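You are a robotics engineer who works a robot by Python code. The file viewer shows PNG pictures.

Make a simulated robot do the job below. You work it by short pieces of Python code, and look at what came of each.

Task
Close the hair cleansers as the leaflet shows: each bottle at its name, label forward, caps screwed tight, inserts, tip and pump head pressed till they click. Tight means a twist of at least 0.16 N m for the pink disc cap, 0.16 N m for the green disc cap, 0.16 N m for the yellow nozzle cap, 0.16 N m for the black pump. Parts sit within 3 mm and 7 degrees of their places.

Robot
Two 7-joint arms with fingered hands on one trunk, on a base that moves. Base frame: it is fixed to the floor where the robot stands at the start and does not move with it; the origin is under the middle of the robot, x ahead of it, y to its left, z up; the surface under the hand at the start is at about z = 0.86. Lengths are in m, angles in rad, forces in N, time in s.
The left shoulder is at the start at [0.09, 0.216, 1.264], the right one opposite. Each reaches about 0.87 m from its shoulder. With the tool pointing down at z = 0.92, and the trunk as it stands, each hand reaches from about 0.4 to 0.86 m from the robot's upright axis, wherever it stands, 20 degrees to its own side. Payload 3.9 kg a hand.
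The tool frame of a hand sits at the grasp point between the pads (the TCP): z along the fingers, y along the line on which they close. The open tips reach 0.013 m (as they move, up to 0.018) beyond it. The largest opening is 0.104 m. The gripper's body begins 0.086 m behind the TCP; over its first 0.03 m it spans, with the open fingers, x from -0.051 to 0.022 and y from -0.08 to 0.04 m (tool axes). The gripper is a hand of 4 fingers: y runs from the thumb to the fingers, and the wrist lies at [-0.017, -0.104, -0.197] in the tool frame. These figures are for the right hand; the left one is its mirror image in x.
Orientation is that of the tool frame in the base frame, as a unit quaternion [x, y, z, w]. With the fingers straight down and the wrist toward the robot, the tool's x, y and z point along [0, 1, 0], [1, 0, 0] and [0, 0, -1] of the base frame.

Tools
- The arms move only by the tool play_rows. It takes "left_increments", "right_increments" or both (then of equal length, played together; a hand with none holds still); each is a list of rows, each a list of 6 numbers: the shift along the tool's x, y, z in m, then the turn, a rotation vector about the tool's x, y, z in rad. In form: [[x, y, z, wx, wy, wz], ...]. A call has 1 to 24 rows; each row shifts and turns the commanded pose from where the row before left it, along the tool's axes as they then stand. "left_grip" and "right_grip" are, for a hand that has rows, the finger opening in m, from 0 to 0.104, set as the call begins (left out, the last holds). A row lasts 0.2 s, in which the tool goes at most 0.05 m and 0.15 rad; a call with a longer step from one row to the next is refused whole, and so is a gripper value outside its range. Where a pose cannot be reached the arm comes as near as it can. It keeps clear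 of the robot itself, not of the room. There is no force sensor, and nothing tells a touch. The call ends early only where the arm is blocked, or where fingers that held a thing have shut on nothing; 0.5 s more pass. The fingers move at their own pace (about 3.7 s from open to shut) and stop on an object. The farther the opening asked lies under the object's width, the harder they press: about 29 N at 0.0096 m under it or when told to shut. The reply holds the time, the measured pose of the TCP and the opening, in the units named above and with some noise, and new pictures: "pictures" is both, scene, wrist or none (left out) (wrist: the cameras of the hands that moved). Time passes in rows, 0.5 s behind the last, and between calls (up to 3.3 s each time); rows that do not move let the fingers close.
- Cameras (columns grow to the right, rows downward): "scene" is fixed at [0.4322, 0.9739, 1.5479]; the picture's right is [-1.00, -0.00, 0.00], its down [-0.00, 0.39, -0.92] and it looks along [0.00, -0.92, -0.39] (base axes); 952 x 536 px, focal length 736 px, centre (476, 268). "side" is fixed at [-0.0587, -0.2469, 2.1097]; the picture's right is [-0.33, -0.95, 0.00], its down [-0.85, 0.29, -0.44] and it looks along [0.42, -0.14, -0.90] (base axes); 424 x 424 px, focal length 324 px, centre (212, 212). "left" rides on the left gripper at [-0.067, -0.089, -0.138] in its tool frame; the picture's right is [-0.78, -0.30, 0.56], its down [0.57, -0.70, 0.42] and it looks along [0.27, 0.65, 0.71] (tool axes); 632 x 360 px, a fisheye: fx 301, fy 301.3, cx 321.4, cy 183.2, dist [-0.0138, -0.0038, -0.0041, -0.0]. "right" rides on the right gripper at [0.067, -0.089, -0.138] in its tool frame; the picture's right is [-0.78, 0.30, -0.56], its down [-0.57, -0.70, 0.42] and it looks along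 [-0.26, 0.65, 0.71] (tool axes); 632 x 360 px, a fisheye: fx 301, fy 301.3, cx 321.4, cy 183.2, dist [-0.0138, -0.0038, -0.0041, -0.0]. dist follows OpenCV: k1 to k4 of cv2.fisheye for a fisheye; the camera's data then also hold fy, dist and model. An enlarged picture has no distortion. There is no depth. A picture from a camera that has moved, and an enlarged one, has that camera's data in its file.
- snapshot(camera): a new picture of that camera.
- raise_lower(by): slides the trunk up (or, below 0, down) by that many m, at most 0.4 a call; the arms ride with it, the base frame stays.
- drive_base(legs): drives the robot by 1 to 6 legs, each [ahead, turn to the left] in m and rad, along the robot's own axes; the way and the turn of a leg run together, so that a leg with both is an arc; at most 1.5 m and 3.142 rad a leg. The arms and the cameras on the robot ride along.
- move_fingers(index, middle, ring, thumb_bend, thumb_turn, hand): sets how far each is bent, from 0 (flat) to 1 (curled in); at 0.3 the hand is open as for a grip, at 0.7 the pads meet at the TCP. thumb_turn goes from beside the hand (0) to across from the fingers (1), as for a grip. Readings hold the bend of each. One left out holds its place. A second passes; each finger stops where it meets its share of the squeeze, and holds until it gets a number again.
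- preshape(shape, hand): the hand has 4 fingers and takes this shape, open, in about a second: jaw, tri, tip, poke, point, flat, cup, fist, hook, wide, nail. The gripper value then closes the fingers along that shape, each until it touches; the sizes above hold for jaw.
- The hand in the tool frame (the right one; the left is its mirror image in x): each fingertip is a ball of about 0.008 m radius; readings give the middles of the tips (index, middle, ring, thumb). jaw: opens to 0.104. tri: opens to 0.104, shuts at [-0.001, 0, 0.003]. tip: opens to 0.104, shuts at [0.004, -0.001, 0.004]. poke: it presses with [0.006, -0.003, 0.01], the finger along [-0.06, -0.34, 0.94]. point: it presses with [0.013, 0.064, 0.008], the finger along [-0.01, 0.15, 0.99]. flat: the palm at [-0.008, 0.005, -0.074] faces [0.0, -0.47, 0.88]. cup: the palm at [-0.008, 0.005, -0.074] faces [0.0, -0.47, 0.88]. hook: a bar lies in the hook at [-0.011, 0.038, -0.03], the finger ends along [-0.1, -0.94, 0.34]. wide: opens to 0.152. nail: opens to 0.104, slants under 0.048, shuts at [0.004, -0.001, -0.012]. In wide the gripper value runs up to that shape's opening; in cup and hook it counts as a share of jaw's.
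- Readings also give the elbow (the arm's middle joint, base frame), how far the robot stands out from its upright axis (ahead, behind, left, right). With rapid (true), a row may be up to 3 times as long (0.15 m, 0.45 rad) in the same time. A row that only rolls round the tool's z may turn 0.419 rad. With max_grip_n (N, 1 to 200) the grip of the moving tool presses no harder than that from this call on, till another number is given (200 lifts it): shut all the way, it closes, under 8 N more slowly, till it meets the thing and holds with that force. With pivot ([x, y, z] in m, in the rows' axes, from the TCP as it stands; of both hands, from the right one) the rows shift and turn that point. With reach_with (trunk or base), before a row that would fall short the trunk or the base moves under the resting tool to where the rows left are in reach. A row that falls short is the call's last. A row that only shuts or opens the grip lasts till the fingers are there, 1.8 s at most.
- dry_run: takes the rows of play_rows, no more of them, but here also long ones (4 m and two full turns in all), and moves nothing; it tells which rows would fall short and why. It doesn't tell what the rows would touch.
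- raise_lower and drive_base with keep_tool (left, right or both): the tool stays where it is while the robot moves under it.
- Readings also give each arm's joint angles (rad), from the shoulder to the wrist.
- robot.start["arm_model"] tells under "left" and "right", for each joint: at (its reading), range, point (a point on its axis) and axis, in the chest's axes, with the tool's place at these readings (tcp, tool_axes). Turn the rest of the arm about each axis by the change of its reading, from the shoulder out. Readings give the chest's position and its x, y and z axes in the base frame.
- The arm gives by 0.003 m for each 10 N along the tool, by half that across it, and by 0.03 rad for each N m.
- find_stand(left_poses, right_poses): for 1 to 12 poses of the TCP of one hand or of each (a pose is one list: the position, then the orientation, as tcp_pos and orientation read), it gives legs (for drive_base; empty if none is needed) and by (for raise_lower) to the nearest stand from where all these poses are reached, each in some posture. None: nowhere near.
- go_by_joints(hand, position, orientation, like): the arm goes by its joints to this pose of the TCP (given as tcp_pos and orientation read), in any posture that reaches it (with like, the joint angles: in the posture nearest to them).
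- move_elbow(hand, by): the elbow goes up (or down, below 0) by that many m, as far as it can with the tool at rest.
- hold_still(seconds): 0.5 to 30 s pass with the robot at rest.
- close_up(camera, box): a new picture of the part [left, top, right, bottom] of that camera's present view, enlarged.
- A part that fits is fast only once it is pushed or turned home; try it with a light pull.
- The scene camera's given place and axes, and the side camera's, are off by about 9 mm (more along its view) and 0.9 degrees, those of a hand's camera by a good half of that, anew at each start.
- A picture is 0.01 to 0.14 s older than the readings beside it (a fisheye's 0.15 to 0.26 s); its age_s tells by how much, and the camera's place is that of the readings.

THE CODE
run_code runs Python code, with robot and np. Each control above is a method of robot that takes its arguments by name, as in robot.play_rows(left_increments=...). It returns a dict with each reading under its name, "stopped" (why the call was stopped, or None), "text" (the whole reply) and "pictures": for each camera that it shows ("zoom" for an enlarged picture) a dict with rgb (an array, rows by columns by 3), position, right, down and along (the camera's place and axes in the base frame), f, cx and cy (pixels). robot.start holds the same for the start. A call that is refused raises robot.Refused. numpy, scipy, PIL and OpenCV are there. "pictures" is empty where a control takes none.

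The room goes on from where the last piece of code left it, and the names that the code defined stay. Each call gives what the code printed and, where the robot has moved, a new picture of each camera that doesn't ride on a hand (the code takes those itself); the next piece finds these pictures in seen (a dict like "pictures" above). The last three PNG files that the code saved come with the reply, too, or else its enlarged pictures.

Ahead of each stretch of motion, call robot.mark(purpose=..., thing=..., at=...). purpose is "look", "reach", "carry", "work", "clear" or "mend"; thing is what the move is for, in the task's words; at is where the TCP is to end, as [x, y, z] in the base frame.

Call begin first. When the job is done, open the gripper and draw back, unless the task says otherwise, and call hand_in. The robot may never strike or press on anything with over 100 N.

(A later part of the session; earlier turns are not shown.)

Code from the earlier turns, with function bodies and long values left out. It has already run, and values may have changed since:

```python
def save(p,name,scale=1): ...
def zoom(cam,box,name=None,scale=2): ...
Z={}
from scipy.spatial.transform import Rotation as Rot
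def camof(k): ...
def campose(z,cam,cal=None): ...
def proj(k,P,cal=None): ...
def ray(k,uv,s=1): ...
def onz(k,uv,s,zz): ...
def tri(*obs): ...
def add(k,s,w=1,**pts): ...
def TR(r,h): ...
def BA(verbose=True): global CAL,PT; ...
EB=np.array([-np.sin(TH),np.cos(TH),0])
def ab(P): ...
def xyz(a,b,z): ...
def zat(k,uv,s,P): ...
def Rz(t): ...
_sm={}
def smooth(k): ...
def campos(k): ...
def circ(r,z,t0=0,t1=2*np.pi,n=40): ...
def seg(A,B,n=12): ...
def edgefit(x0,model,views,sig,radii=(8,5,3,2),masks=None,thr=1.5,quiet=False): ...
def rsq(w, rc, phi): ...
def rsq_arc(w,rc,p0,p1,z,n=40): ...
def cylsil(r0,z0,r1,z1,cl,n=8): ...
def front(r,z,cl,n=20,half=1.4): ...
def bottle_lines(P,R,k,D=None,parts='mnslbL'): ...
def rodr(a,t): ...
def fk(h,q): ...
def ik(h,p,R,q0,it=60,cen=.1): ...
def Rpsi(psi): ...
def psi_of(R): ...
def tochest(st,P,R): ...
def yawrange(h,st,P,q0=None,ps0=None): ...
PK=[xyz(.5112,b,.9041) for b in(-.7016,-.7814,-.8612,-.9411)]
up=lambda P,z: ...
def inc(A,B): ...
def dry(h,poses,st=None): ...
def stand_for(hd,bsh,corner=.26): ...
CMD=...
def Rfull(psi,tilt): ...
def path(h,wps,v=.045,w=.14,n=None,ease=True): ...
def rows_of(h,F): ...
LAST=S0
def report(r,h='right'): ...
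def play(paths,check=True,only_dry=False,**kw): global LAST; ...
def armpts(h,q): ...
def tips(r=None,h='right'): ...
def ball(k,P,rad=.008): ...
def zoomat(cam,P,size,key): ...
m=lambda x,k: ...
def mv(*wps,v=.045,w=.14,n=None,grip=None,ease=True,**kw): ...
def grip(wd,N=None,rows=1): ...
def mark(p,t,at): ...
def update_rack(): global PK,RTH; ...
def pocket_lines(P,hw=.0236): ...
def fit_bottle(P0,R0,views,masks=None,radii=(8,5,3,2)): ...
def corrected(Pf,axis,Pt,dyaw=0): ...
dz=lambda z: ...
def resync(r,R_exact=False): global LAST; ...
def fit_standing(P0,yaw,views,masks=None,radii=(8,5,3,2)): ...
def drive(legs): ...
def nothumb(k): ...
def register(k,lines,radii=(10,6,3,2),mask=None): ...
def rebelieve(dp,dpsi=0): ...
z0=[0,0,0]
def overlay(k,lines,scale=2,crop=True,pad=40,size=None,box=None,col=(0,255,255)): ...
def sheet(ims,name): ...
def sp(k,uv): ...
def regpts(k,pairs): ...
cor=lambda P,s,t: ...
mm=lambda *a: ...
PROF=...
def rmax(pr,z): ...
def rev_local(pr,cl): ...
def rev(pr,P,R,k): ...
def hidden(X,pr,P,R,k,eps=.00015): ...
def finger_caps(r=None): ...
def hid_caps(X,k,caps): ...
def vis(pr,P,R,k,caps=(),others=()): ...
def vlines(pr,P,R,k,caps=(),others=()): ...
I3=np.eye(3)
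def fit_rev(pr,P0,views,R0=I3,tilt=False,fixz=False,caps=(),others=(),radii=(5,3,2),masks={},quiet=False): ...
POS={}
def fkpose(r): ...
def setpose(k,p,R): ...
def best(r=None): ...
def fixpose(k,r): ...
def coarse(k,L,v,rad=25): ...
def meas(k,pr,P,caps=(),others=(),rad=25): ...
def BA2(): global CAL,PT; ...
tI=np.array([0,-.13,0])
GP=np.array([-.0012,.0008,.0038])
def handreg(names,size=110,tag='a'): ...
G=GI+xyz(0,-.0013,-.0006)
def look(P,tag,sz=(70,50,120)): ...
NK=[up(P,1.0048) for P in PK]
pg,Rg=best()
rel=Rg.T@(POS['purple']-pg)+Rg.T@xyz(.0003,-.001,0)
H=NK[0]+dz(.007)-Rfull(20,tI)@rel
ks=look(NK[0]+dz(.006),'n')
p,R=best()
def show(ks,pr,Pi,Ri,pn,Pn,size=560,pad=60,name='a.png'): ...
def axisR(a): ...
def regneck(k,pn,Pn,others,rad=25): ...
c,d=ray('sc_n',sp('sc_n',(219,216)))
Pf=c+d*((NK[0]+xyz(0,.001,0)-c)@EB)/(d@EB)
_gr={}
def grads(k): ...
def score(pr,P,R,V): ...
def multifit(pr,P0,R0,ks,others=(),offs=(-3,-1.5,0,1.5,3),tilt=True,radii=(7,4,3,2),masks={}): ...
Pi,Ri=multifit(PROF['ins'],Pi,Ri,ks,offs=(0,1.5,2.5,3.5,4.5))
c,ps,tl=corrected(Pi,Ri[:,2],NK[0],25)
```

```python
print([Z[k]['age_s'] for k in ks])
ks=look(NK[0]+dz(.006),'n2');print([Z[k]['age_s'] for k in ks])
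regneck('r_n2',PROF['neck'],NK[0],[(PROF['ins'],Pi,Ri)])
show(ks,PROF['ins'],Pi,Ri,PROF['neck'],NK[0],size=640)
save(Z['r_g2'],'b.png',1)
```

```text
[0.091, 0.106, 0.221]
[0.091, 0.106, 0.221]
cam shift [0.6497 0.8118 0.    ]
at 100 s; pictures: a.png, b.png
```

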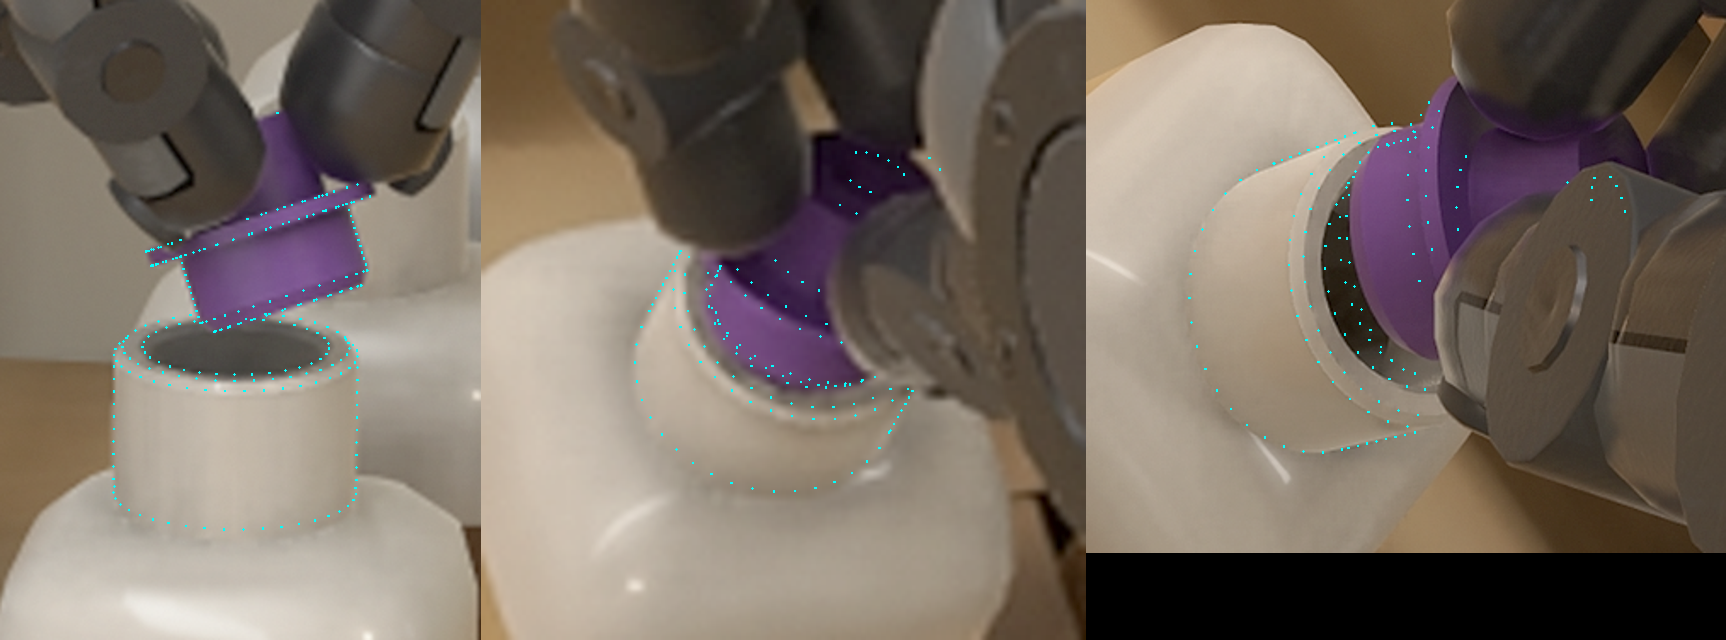

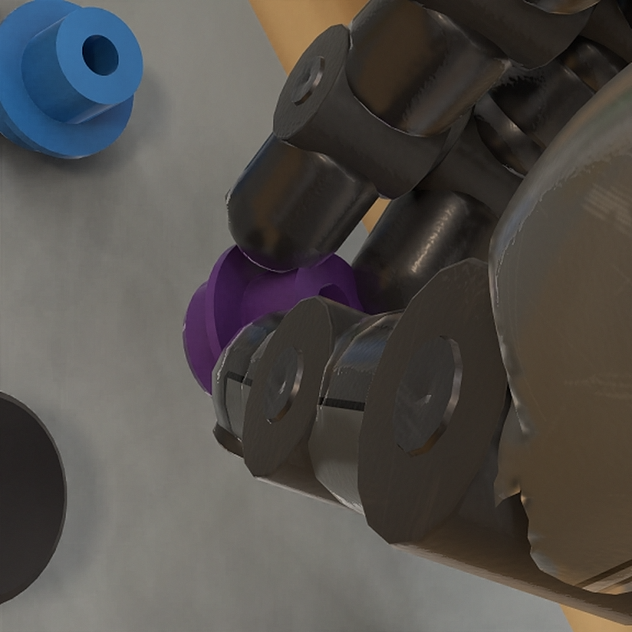

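```python
def mv(*wps,v=.045,w=.14,n=None,grip=None,ease=True,settle=0,**kw):
    F=path('right',wps,v,w,n,ease);F=np.r_[F,np.repeat(F[-1:],settle,0)]
    if grip is not None: kw['right_grip']=float(grip)
    if len(F)<=24: return play({'right':F},**kw)
    if kw.get('only_dry'):
        print('long',len(F));return play({'right':np.r_[F[1:-1:2],F[-1:]]},**kw)
    for part in np.array_split(F,int(np.ceil(len(F)/24))): r=play({'right':part},**kw)
    return r
def report(r,h='right'):
    p,R=best(r) if h=='right' else TR(r,h);e=Rot.from_matrix(CMD[h][1].T@R).as_rotvec()
    print(f"t={r['time_s']} stop={r['stopped']} ab={ab(p)} psi={psi_of(R):.1f} err={np.round(ab(p-CMD[h][0])*1000,1)} rot={np.round(e*1000,1)} grip={r[h+'_grip_width']} elbow={ab(np.array(r[h+'_elbow'])).round(2)} q={np.round(r[h+'_joint angles'],2)}")
def carry_along(P,R,r0):
    p0,R0=best(r0);p1,R1=best();return p1+R1@R0.T@(P-p0),R1@R0.T@R
Pi,Ri=multifit(PROF['ins'],Pi,Ri,ks[:2],offs=(-1,0,1))
c,ps,tl=corrected(Pi,Ri[:,2]*1.03,NK[0],25);r0=LAST
mark('mend','purple insert',c)
mv((c+dz(.005),ps,tl),w=.12,settle=1)
Pi,Ri=carry_along(Pi,Ri,r0)
ks=look(NK[0]+dz(.006),'n')
regneck('r_n',PROF['neck'],NK[0],[(PROF['ins'],Pi,Ri)])
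Pi,Ri=multifit(PROF['ins'],Pi,Ri,ks[::2],offs=(-1.5,0,1.5))
print(ab(Pi-NK[0])*1000,np.degrees(ab(Ri[:,2])))
show(ks,PROF['ins'],Pi,Ri,PROF['neck'],NK[0],size=500)
```

```text
scores [726, 724, 722]
t=102.0 stop=None ab=[ 0.5046 -0.7008  1.032 ] psi=47.4 err=[-0.5  0.2 -0.1] rot=[ 0.5 -5.5  1.4] grip=0.0037 elbow=[ 0.07 -0.61  1.03] q=[-0.77 -0.04  1.55  2.36  1.44 -1.28 -1.08]
cam shift [0.6096 1.6738 0.    ]
scores [263, 258, 258]
[-1.1111  0.3341  5.8436] [ 1.1447  3.8039 57.1579]
at 102 s; pictures: scene, side, a.png
```

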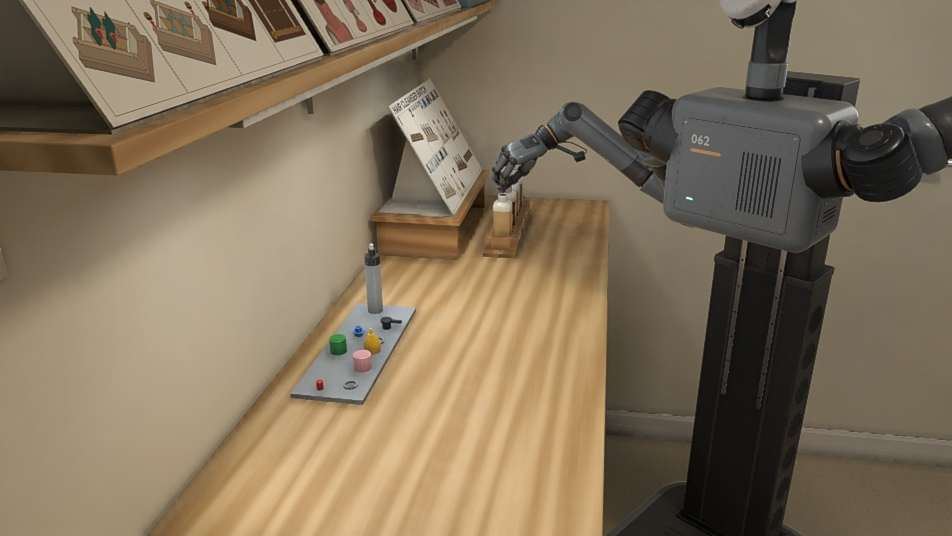

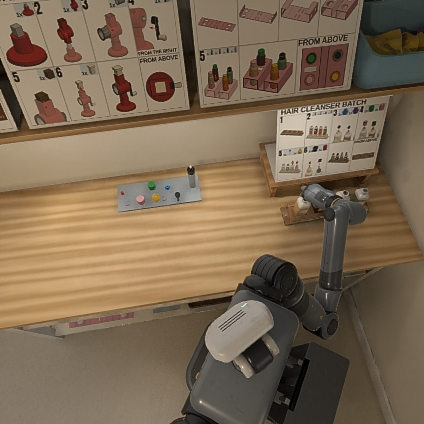

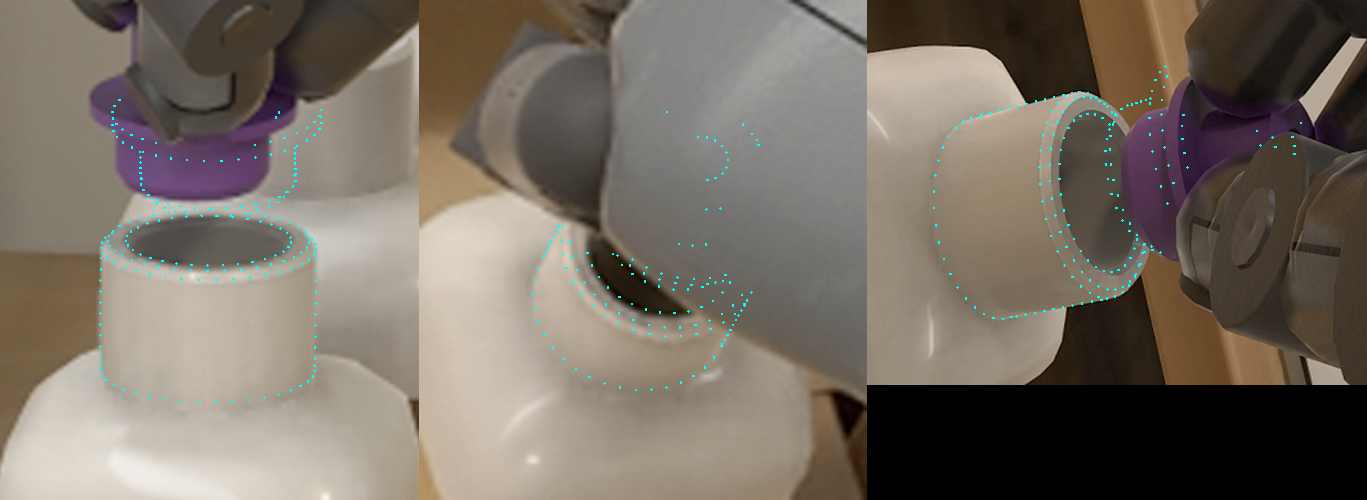

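```python
def locate(pr,P0,R0,ks,others=(),tilt=True,masks={},rad=40):
    mid=P0+R0@[0,0,pr[-1,1]*.3];ob=[]
    for k in ks: ob.append((k,proj(k,mid)+coarse(k,rev(pr,P0,R0,k),vis(pr,P0,R0,k,finger_caps(),others),rad),1))
    P,e=tri(*ob);print('coarse',ab(P-mid)*1000,e*1000)
    return multifit(pr,P0+P-mid,R0,ks,others,offs=(-1,0,1),tilt=tilt,radii=(5,3,2),masks=masks)
Pi,Ri=locate(PROF['ins'],Pi,Ri,ks[::2])
print(ab(Pi-NK[0])*1000,np.degrees(ab(Ri[:,2])))
show(ks,PROF['ins'],Pi,Ri,PROF['neck'],NK[0],size=500)
```

```text
coarse [ 2.9139 -1.5304  0.5225] [0.2222 0.2222]
scores [431, 430, 413]
[ 2.1056 -0.7311  6.4534] [-2.5001  0.5625 57.2384]
at 102 s; pictures: a.png
```

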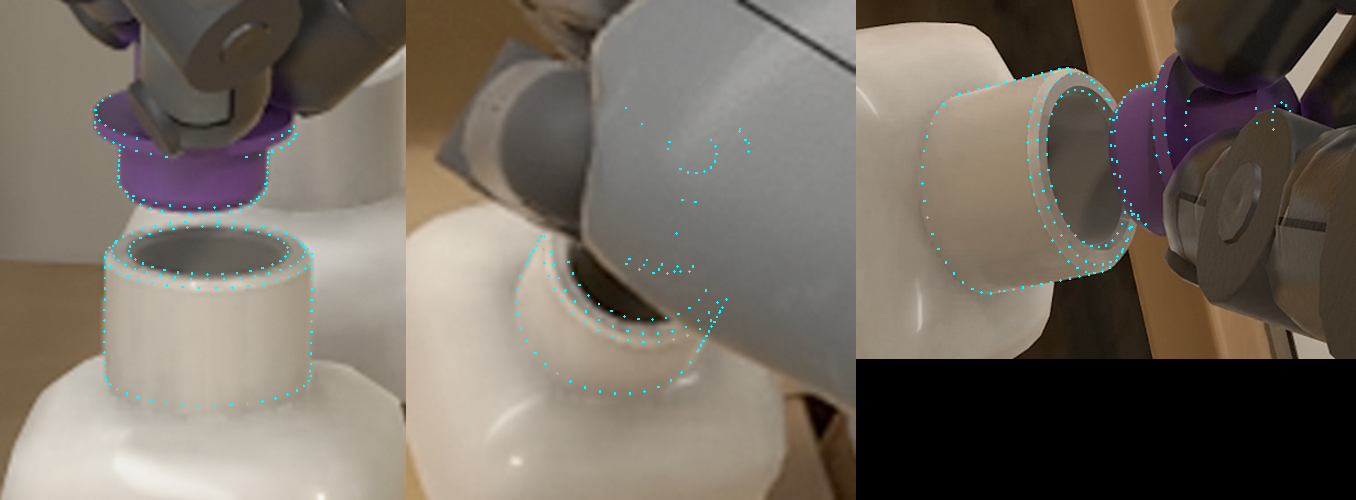

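```python
c,ps,tl=corrected(Pi,Ri[:,2]*[.7,.7,1],NK[0]);r0=LAST
mark('carry','purple insert',c-dz(.006))
mv((c+dz(.004),ps,tl),(c+dz(.002),ps,tl),(c-dz(.005),ps,tl),v=.0022,ease=False,settle=1)
Pi,Ri=carry_along(Pi,Ri,r0);print('expected',ab(Pi-NK[0])*1000)
ks=look(NK[0]+dz(.004),'n');oth=[(PROF['neck'],NK[0],I3)]
regneck('r_n',PROF['neck'],NK[0],[(PROF['ins'],Pi,Ri)])
Pi,Ri=locate(PROF['ins'],Pi,Ri,ks[::2],oth,rad=25)
print(ab(Pi-NK[0])*1000,np.degrees(ab(Ri[:,2])))
show(ks[::2],PROF['ins'],Pi,Ri,PROF['neck'],NK[0],size=500)
```

```text
t=103.5 stop=None ab=[ 0.5029 -0.7008  1.02  ] psi=47.0 err=[-0.8 -0.3 -0.9] rot=[-0.9 -4.5  2.5] grip=0.0037 elbow=[ 0.06 -0.61  1.04] q=[-0.77 -0.04  1.53  2.34  1.42 -1.29 -1.08]
expected [-0.2327 -0.4863 -5.7936]
cam shift [4.1191 2.4333 0.    ]
coarse [0.3265 0.85   1.0434] [0.628 0.628]
scores [186, 181, 180]
[-0.9731  0.0895 -4.8713] [ 3.8629  0.442  57.1637]
at 104 s; pictures: scene, side, a.png
```

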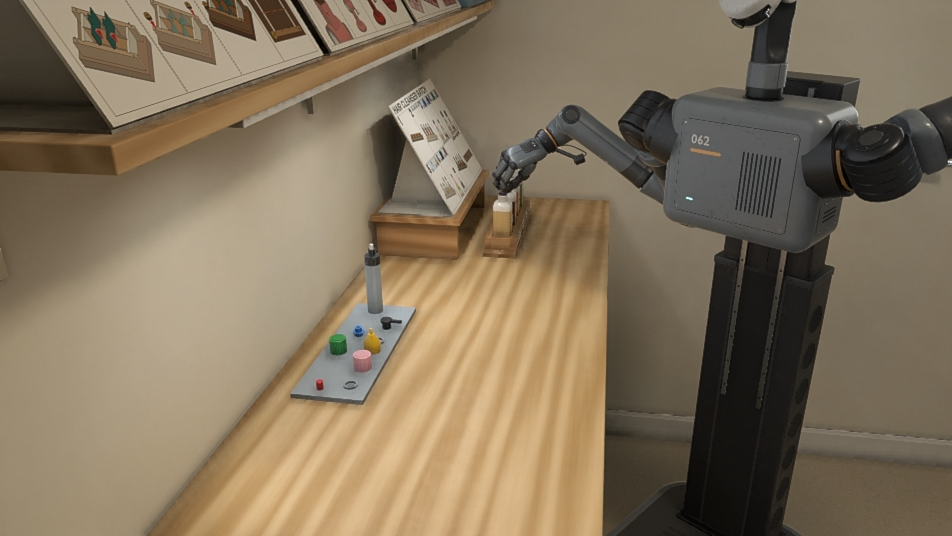

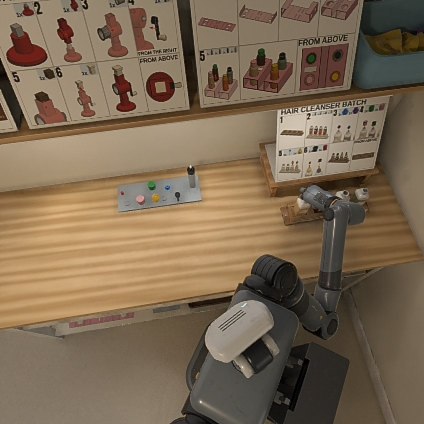

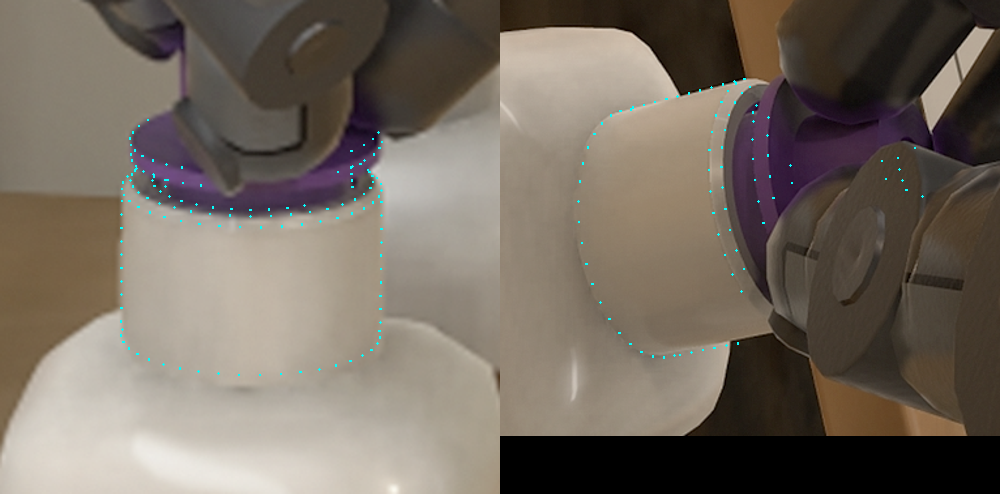

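```python
mark('work','purple insert',c-dz(.012))
mv((c-dz(.0125),ps,tl),v=.002,ease=False,settle=1);print(LAST['right_fingertips'])
ks=look(NK[0]+dz(.004),'n')
show(ks[::2],PROF['ins'],NK[0]-dz(.008),I3,PROF['neck'],NK[0],size=500)
```

```text
t=104.8 stop=None ab=[ 0.5026 -0.7007  1.0173] psi=47.0 err=[-1.1 -0.2  3.9] rot=[ -3.4 -12.    4.3] grip=0.0049 elbow=[ 0.07 -0.61  1.03] q=[-0.77 -0.05  1.52  2.34  1.42 -1.28 -1.09]
[[0.0079, 0.0088, 0.0038], [-0.0106, 0.0092, 0.0035], [-0.0298, -0.0045, -0.0643], [0.0002, -0.0102, 0.0036]]
at 105 s; pictures: scene, side, a.png
```

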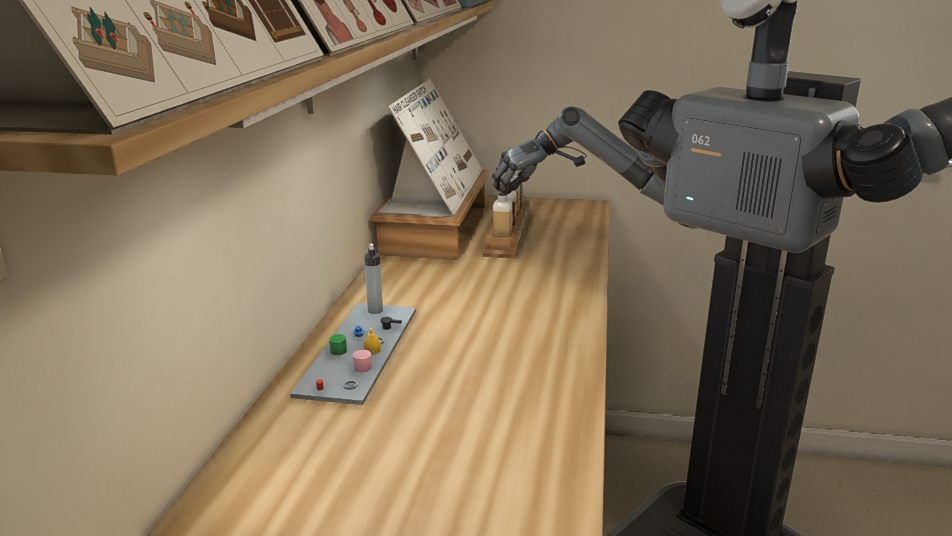

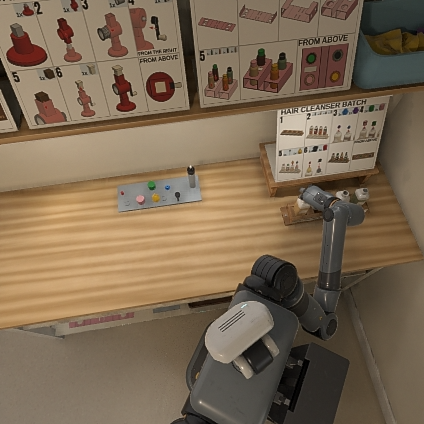

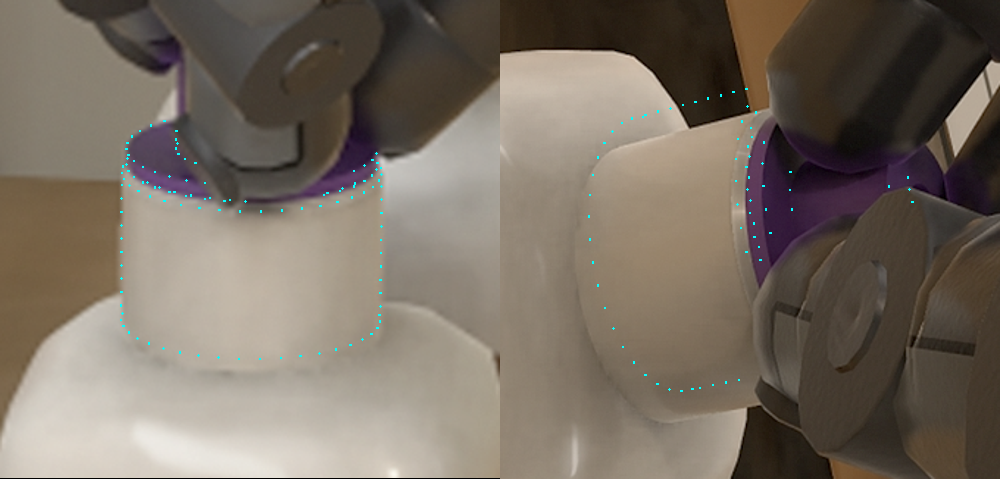

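```python
mv((c-dz(.0145),ps,tl),n=1)
mv((c-dz(.0045),ps,tl),v=.003,ease=False,settle=1)
ks=look(NK[0]+dz(.004),'n')
show(ks[::2],PROF['ins'],NK[0]-dz(.008),I3,PROF['neck'],NK[0],size=450)
```

```text
t=105.3 stop=None ab=[ 0.502  -0.7006  1.0172] psi=47.1 err=[-1.7 -0.1  5.8] rot=[ -5.4 -15.6   3.9] grip=0.0049 elbow=[ 0.06 -0.61  1.03] q=[-0.77 -0.05  1.52  2.34  1.42 -1.28 -1.09]
t=106.8 stop=None ab=[ 0.5033 -0.6995  1.0217] psi=47.0 err=[-0.4  0.9  0.4] rot=[-0.3 -2.6  2. ] grip=0.0016 elbow=[ 0.07 -0.61  1.04] q=[-0.78 -0.04  1.53  2.35  1.42 -1.29 -1.07]
at 107 s; pictures: scene, side, a.png
```

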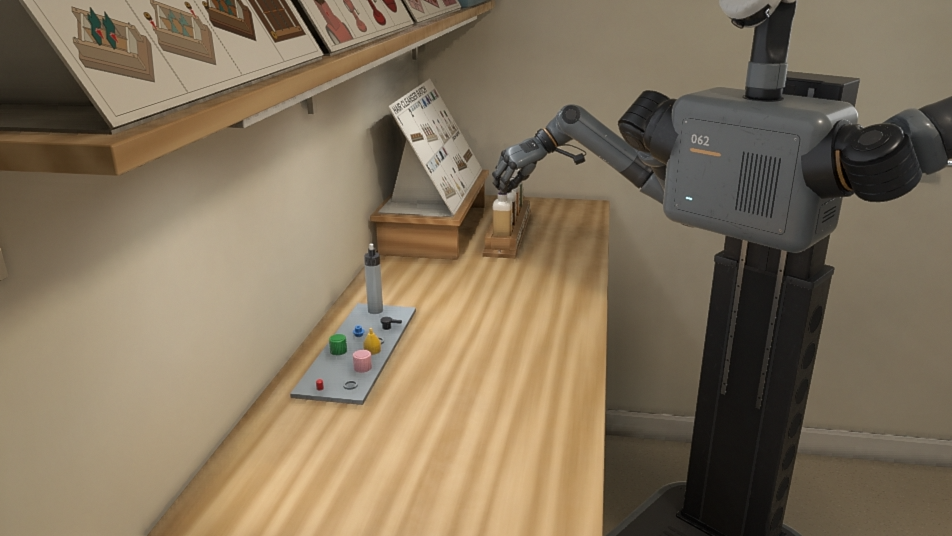

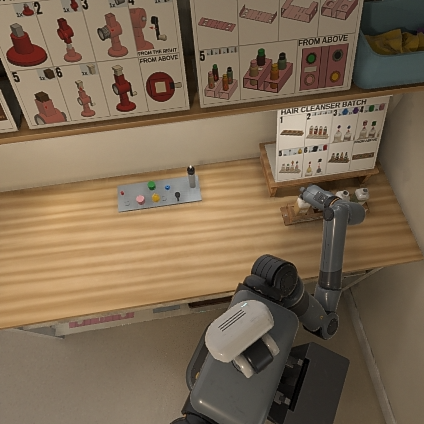

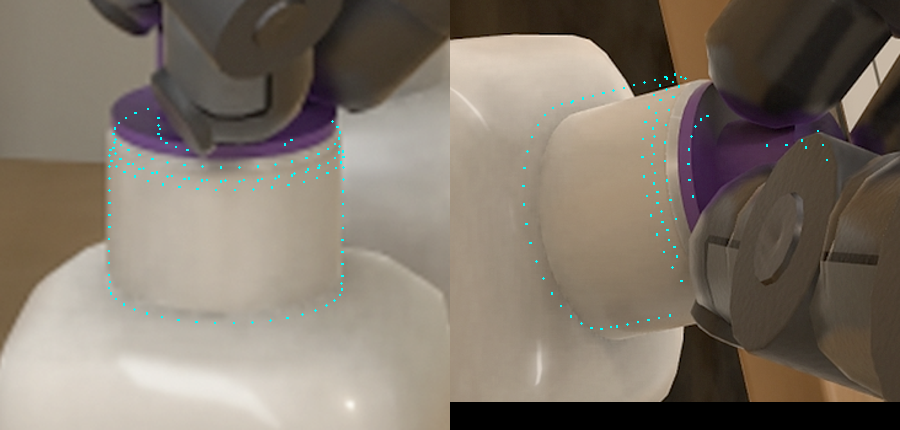

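```python
mv((c-dz(.0075),ps,tl),n=1)
mark('clear','purple insert',c+dz(.03))
grip(.026)
RI=Rpsi(20);GI=POS['blue']+dz(.0168)-RI@GP
mark('reach','blue insert',GI)
mv((c+dz(.025),40,tl*.75),(xyz(.54,-.65,1.07),25,tl*.3),(xyz(.615,-.45,1.08),20,z0),(xyz(.665,-.23,1.065),20,z0),(GI+dz(.10)+xyz(-.008,0,0),20,z0),(GI+dz(.022),20,z0),v=.046,settle=1)
pt,ims=handreg(['blue','ytip','green','ring2']);print('true-cmd',ab(pt-CMD['right'][0])*1000)
R=best()[1];T=np.array(LAST['right_fingertips'])@R.T+pt;zoomat('scene',pt-dz(.008),70,'sc_h12');print(LAST['right_fingertips'])
sheet(ims+[overlay('sc_h12',[ball('sc_h12',t) for t in T[[0,1,3]]]+vlines(PROF['ins'],POS['blue'],I3,'sc_h12'),size=500,pad=20)],'a.png')
```

```text
t=107.3 stop=None ab=[ 0.5034 -0.7     1.0193] psi=47.1 err=[-0.3  0.5  0.9] rot=[-2.  -4.2  1.8] grip=0.0035 elbow=[ 0.06 -0.61  1.03] q=[-0.77 -0.04  1.52  2.34  1.42 -1.29 -1.08]
t=108.7 stop=None ab=[ 0.5031 -0.6998  1.0195] psi=47.1 err=[-0.5  0.7  1.1] rot=[-2.1 -4.3  1.7] grip=0.0269 elbow=[ 0.06 -0.61  1.03] q=[-0.77 -0.04  1.52  2.34  1.42 -1.29 -1.08]
   tips [[0.0089, 0.0201, 0.0036], [-0.0107, 0.0213, 0.0035], [-0.0301, -0.007, -0.0558], [0.001, -0.0223, 0.0034]]
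t=112.9 stop=None ab=[ 0.718  -0.1689  0.9135] psi=20.1 err=[-0.8  0.7  0.3] rot=[ 1.9 -3.2 -1. ] grip=0.0271 elbow=[ 0.43 -0.51  1.09] q=[ 0.22  1.02 -0.28  1.62  0.52 -1.17  0.97]
shift [2.8978 0.465  4.6481] res [np.float64(0.61), np.float64(0.23), np.float64(0.75), np.float64(0.6)]
true-cmd [2.1458 1.1816 4.9398]
[[0.0089, 0.0201, 0.0036], [-0.0107, 0.0213, 0.0035], [-0.0301, -0.0067, -0.0547], [0.001, -0.0223, 0.0034]]
at 113 s; pictures: scene, side, a.png
```

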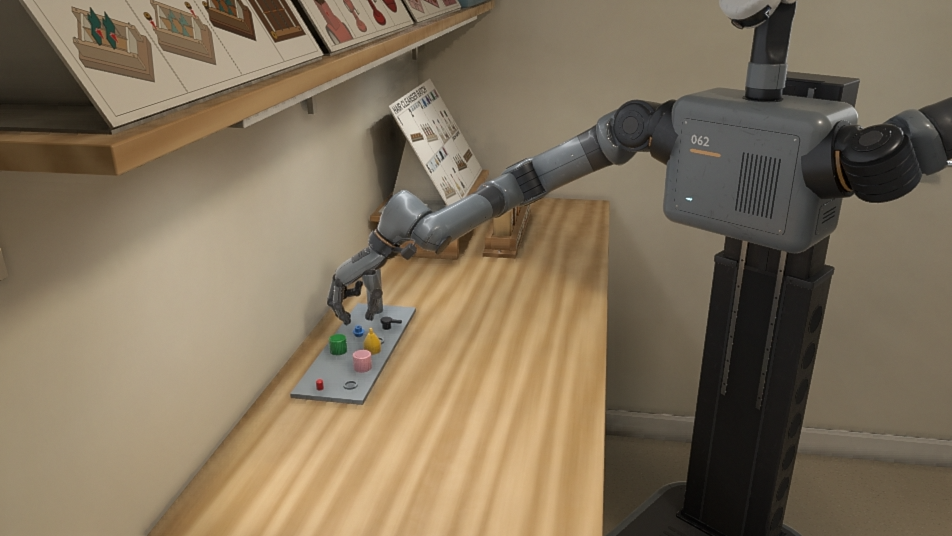

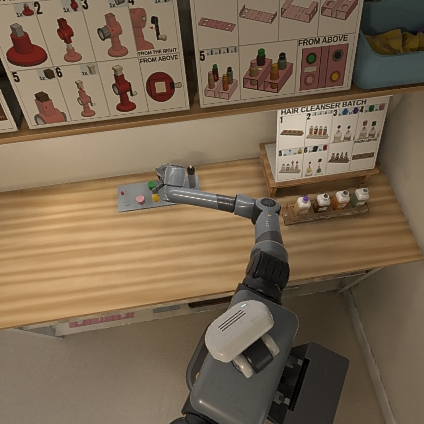

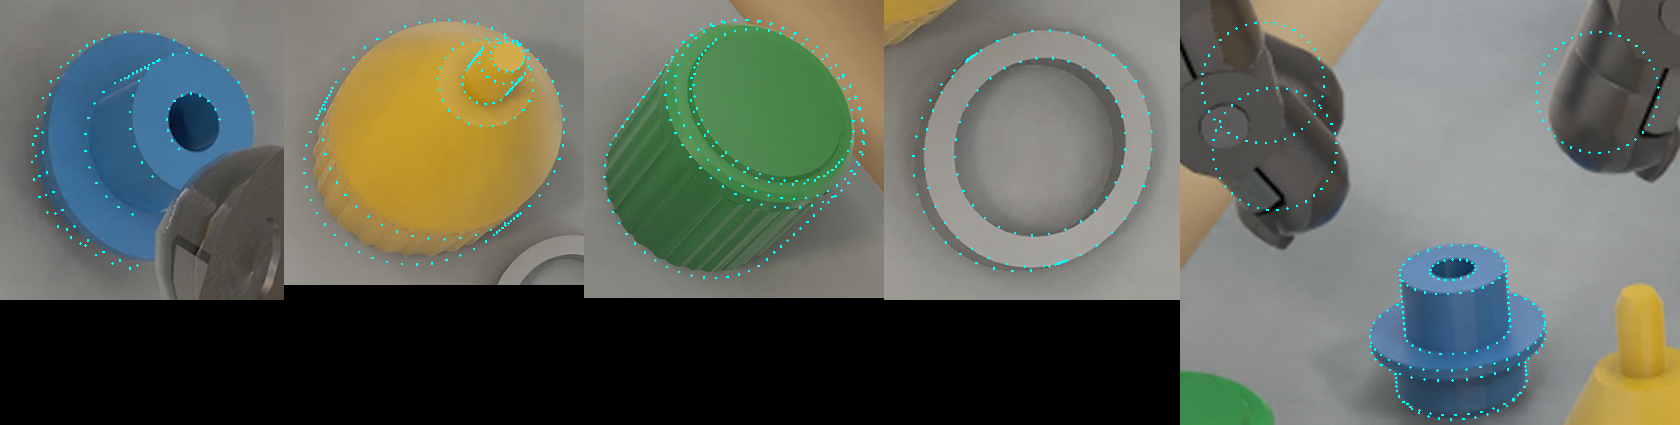

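```python
def still(s=.5):
    global LAST
    LAST=robot.hold_still(seconds=s);report(LAST)
still()
pt,ims=handreg(['blue','ytip','green','ring2']);print('true-cmd',ab(pt-CMD['right'][0])*1000)
R=best()[1];T=np.array(LAST['right_fingertips'])@R.T+pt;zoomat('scene',pt-dz(.008),70,'sc_h12');print(LAST['right_fingertips'])
sheet(ims+[overlay('sc_h12',[ball('sc_h12',t) for t in T[[0,1,3]]]+vlines(PROF['ins'],POS['blue'],I3,'sc_h12'),size=500,pad=20)],'a.png')
```

```text
t=113.4 stop=None ab=[ 0.7179 -0.1691  0.9132] psi=20.0 err=[-0.8  0.5  0.1] rot=[ 0.5 -3.2 -0.4] grip=0.0271 elbow=[ 0.43 -0.51  1.1 ] q=[ 0.22  1.02 -0.28  1.62  0.52 -1.17  0.97]
shift [ 1.1854  0.4161 -0.475 ] res [np.float64(0.08), np.float64(0.04), np.float64(0.13), np.float64(0.25)]
true-cmd [ 0.3484  0.9064 -0.4205]
[[0.0089, 0.0201, 0.0036], [-0.0107, 0.0213, 0.0035], [-0.0301, -0.0067, -0.0547], [0.001, -0.0223, 0.0034]]
at 113 s; pictures: scene, side, a.png
```

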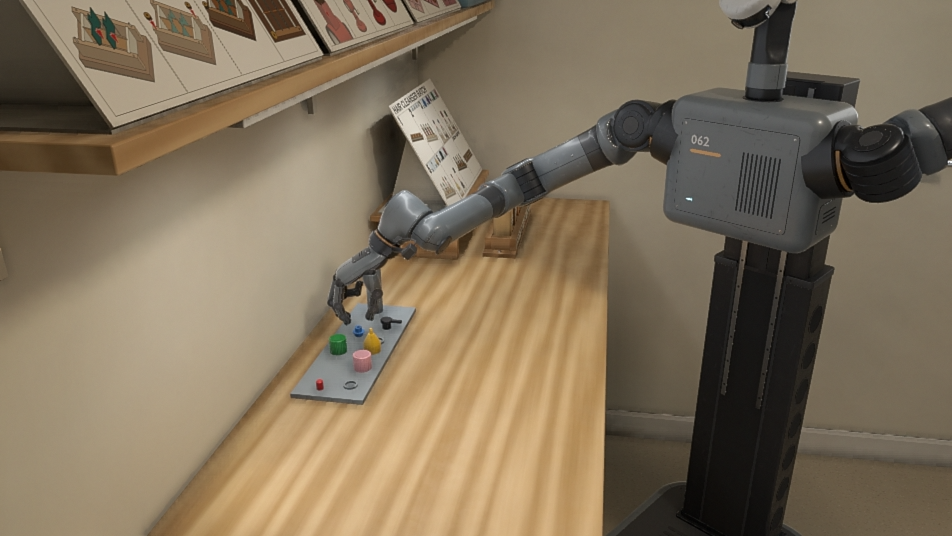

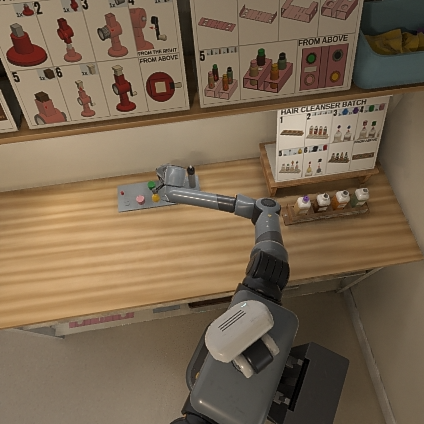

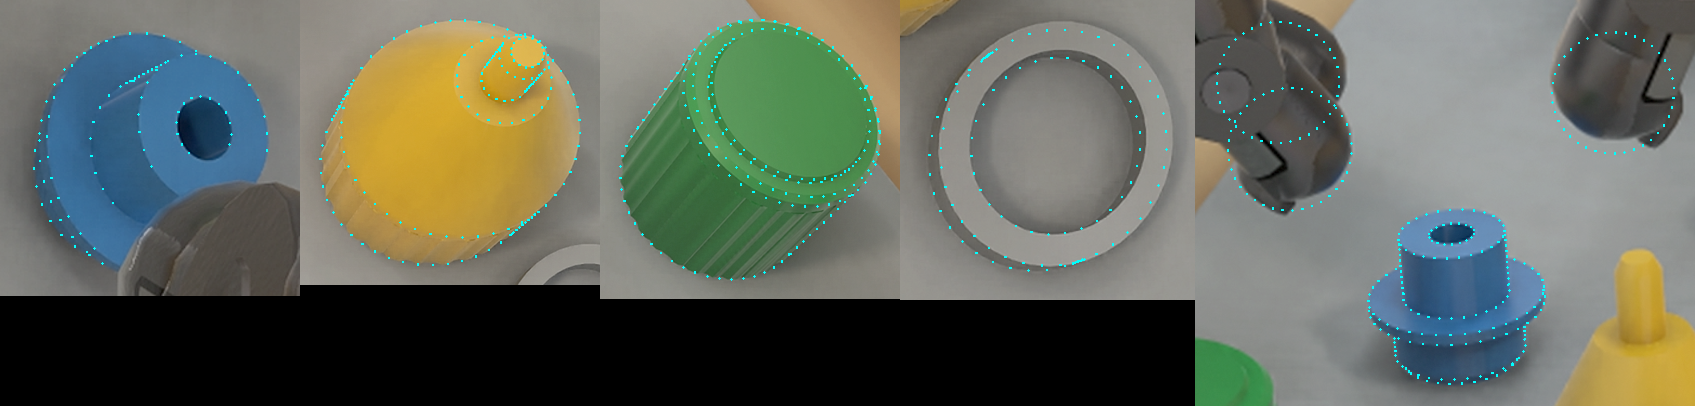

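```python
G=GI+xyz(0,-.0004,-.0006)
mv((G,20,z0),v=.008)
r=grip(0,7,2)
ks=look(POS['blue']+dz(.014),'g');ims=[overlay(k,vlines(PROF['ins'],POS['blue'],I3,k,finger_caps()),size=400,pad=100) for k in ks[::2]]
r0=LAST;mark('carry','blue insert',NK[1]+dz(.012))
mv((G+dz(.03),20,z0),v=.012);still()
Pi,Ri=carry_along(POS['blue'],I3,r0);ks=look(Pi+dz(.01),'g2')
Pi,Ri=locate(PROF['ins'],Pi,Ri,ks[::2]);print(ab(Pi-best()[0])*1000,np.degrees(ab(Ri[:,2])))
sheet(ims+[overlay(k,vlines(PROF['ins'],Pi,Ri,k,finger_caps()),size=400,pad=100) for k in ks[::2]],'a.png')
```

```text
t=114.5 stop=None ab=[ 0.717  -0.169   0.8908] psi=20.1 err=[-1.8  1.   0.2] rot=[ 2.2 -2.3 -1.2] grip=0.0271 elbow=[ 0.43 -0.51  1.09] q=[ 0.22  0.99 -0.3   1.58  0.49 -1.13  0.98]
t=116.4 stop=None ab=[ 0.7176 -0.1695  0.8919] psi=20.1 err=[-1.1  0.5  1.3] rot=[ 0.2 -3.2 -1. ] grip=0.0084 elbow=[ 0.43 -0.51  1.09] q=[ 0.22  0.99 -0.3   1.58  0.49 -1.13  0.98]
   tips [[0.0069, 0.0077, 0.0037], [-0.0107, 0.0103, 0.0041], [-0.0299, -0.0056, -0.0595], [0.0012, -0.0127, 0.0021]]
t=117.5 stop=None ab=[ 0.7181 -0.1683  0.9219] psi=20.1 err=[-0.7  1.6  1.3] rot=[-0.  -2.8 -1.3] grip=0.0084 elbow=[ 0.43 -0.51  1.1 ] q=[ 0.22  1.04 -0.28  1.64  0.54 -1.18  0.98]
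t=118.0 stop=None ab=[ 0.7183 -0.1685  0.9218] psi=20.1 err=[-0.5  1.5  1.2] rot=[ 0.2 -3.  -0.9] grip=0.0084 elbow=[ 0.43 -0.51  1.1 ] q=[ 0.22  1.04 -0.28  1.63  0.54 -1.18  0.98]
coarse [-1.0659 -4.9228 -0.1034] [0.1841 0.1841]
scores [381, 369, 355]
[  0.7002  -5.5145 -21.3724] [ 2.7302 -0.5802 57.2278]
at 118 s; pictures: scene, side, a.png
```

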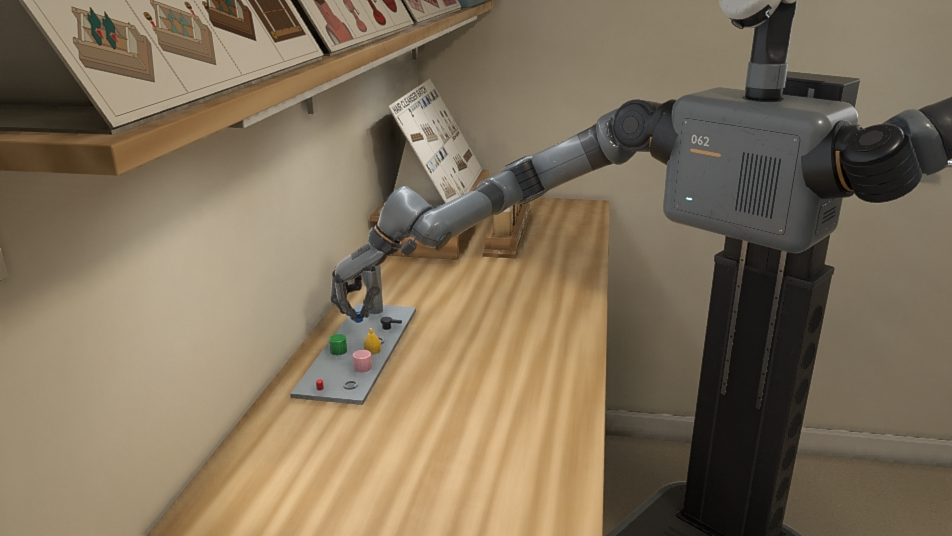

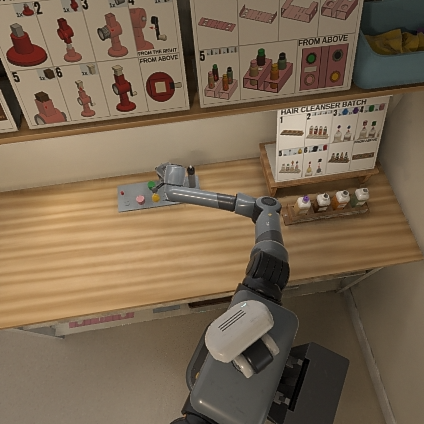

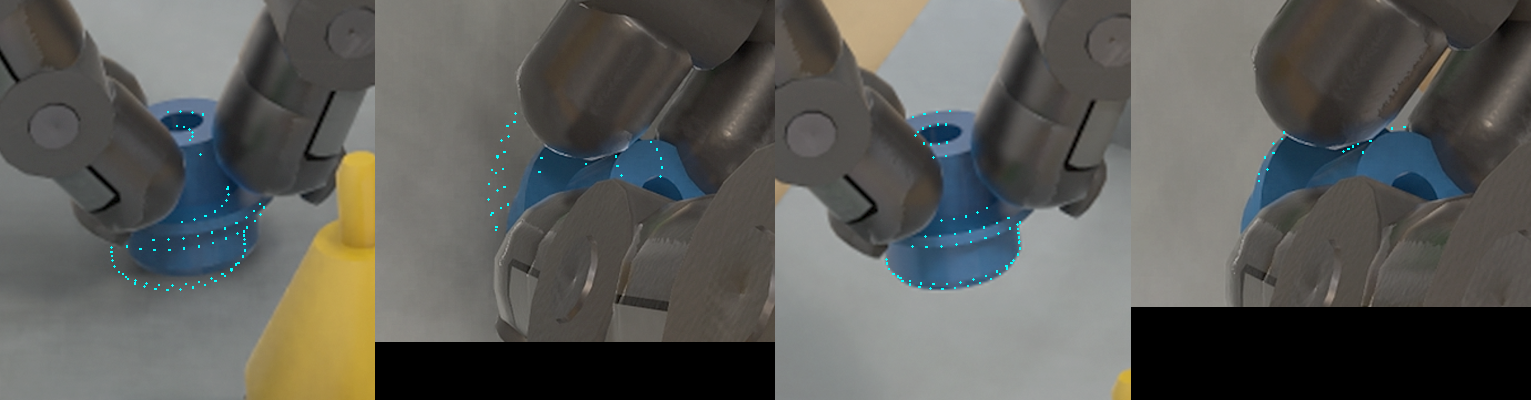

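```python
zoomat('scene',NK[1]+xyz(0,-.04,0),90,'sc_nk');zoomat('side',NK[1]+xyz(0,-.04,0),80,'si_nk')
for i in range(4):
    oth=[(PROF['ins'],NK[0]-dz(.008),I3)]
    NK[i],_=fit_rev(PROF['neck'],NK[i],['sc_nk','si_nk'],others=oth,quiet=True);print(ab(NK[i]))
r0=LAST;c,ps,tl=corrected(Pi,Ri[:,2]*[.8,.8,1],NK[1])
mv((G+dz(.13)+xyz(-.015,0,0),20),(xyz(.66,-.23,1.07),20),(xyz(.615,-.45,1.085),20,tl*.5),(xyz(.535,-.71,1.08),20,tl),(c+dz(.03),20,tl),(c+dz(.006),20,tl),v=.042);still()
def hover(pr,Pi,Ri,pn,Pn,use=(0,2),h=.006,size=480,sz=(70,50,120),rad=40):
    ks=look(Pn+dz(pn[-1,1]+h),'n',sz)
    regneck('r_n',pn,Pn,[(pr,Pi,Ri)])
    Pi,Ri=locate(pr,Pi,Ri,[ks[i] for i in use],rad=rad)
    print('offset',ab(Pi-Pn-dz(pn[-1,1]))*1000,'tilt',np.degrees(ab(Ri[:,2]))[:2])
    show(ks,pr,Pi,Ri,pn,Pn,size=size);return Pi,Ri
Pi,Ri=hover(PROF['ins'],*carry_along(Pi,Ri,r0),PROF['neck'],NK[1])
```

```text
[ 0.5091 -0.7012  1.0047]
[ 0.5088 -0.7801  1.0037]
[ 0.5084 -0.8582  1.0065]
[ 0.5076 -0.9387  1.0054]
t=122.5 stop=None ab=[ 0.509 -0.776  1.03 ] psi=19.9 err=[ 1.1 -0.1  0.2] rot=[ 0.3 -2.   2.1] grip=0.0049 elbow=[ 0.13 -0.68  1.07] q=[-0.83  0.3   1.56  2.01  1.33 -1.53 -0.49]
t=123.0 stop=None ab=[ 0.5084 -0.7752  1.0298] psi=19.9 err=[ 0.5  0.7 -0. ] rot=[ 1.  -2.   2.6] grip=0.0045 elbow=[ 0.13 -0.68  1.07] q=[-0.83  0.3   1.56  2.02  1.33 -1.53 -0.48]
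cam shift [-1.0225  1.5862  0.    ]
coarse [-1.8894 -2.5171 -3.3767] [2.0586 2.0586]
scores [382, 372, 369]
offset [ 1.0917 -4.6304  2.0453] tilt [-3.8431  0.7914]
at 123 s; pictures: scene, side, a.png
```

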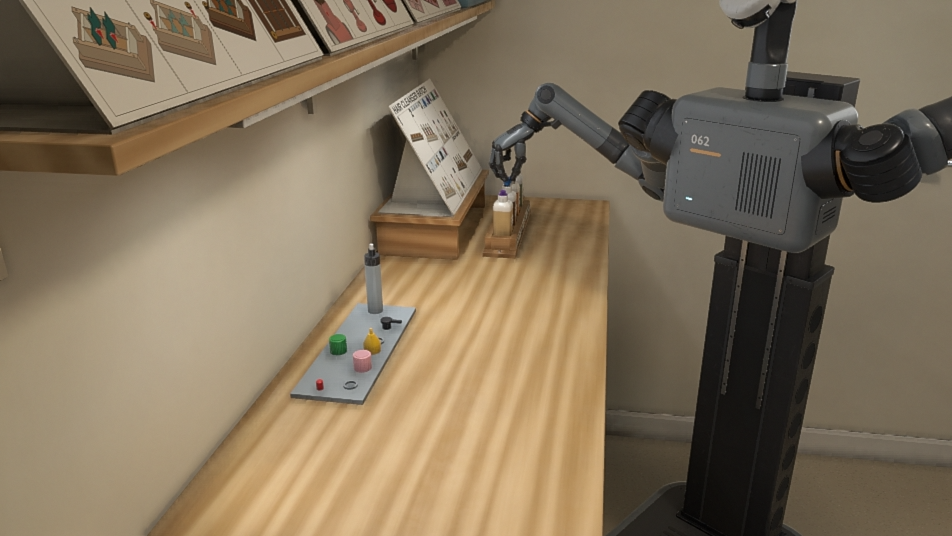

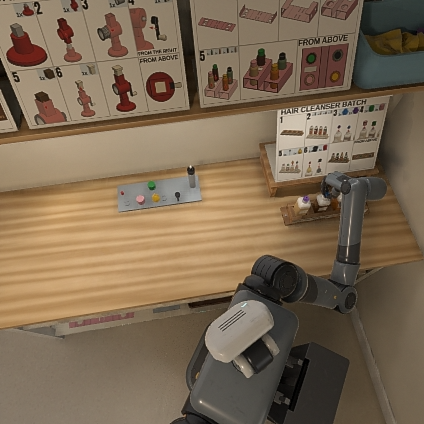

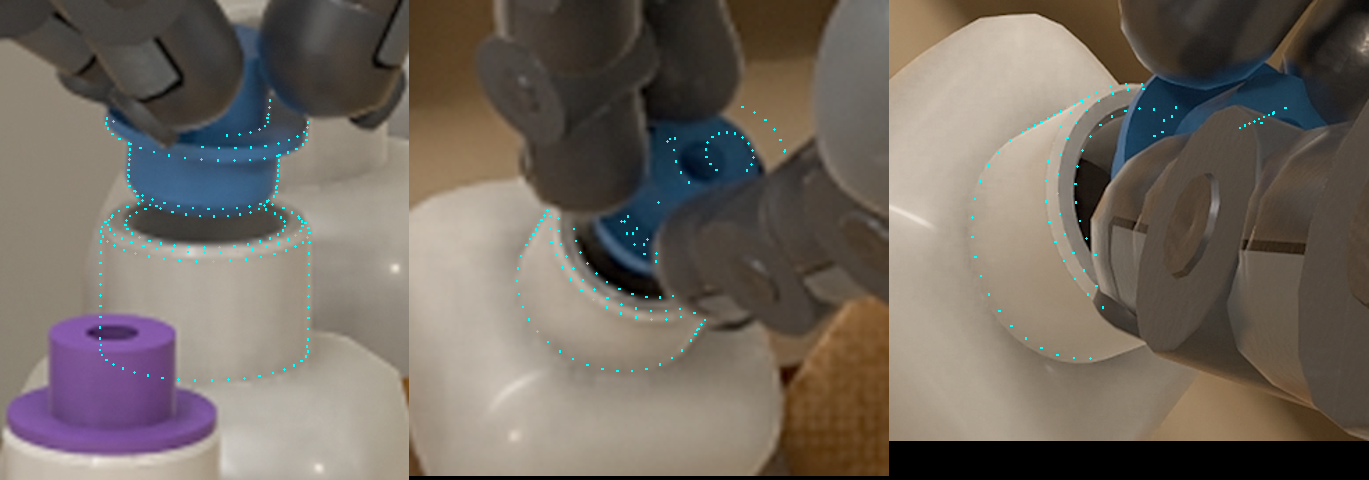

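```python
for i in range(4):
    NK[i],_=fit_rev(PROF['neck'],up(PK[i],1.005),['sc_nk','si_nk'],others=oth,quiet=True,fixz=True);print(ab(NK[i]))
ks=['sc_n','si_n','r_n'];regneck('r_n',PROF['neck'],NK[1],[(PROF['ins'],Pi,Ri)])
top=Pi+Ri@[0,0,.0185];P,e=tri(('sc_n',proj('sc_n',top),1),('si_n',sp('si_n',(703,160)),1));print(ab(P-NK[1])*1000,e)
Pi,Ri=multifit(PROF['ins'],Pi+P-top,Ri,ks,offs=(-1,0,1),radii=(4,3,2))
print('offset',ab(Pi-NK[1])*1000,'tilt',np.degrees(ab(Ri[:,2]))[:2],LAST['right_fingertips'])
sheet([overlay(k,vlines(PROF['ins'],Pi,Ri,k)+vlines(PROF['neck'],NK[1],I3,k,(),[(PROF['ins'],Pi,Ri)]),size=560,pad=20) for k in ks],'a.png')
```

```text
[ 0.509  -0.7006  1.005 ]
[ 0.5082 -0.7794  1.005 ]
[ 0.5091 -0.859   1.005 ]
[ 0.5078 -0.939   1.005 ]
cam shift [0.1974 0.4218 0.    ]
[-0.1703 -0.8679 20.3678] [0.0002 0.0002]
scores [637, 634, 631]
offset [ 1.4781 -0.8126  2.3215] tilt [-5.4804  1.087 ] [[0.0073, 0.0053, 0.0031], [-0.0103, 0.0098, 0.004], [-0.0292, -0.0064, -0.0609], [-0.0001, -0.0145, 0.0024]]
at 123 s; pictures: a.png
```

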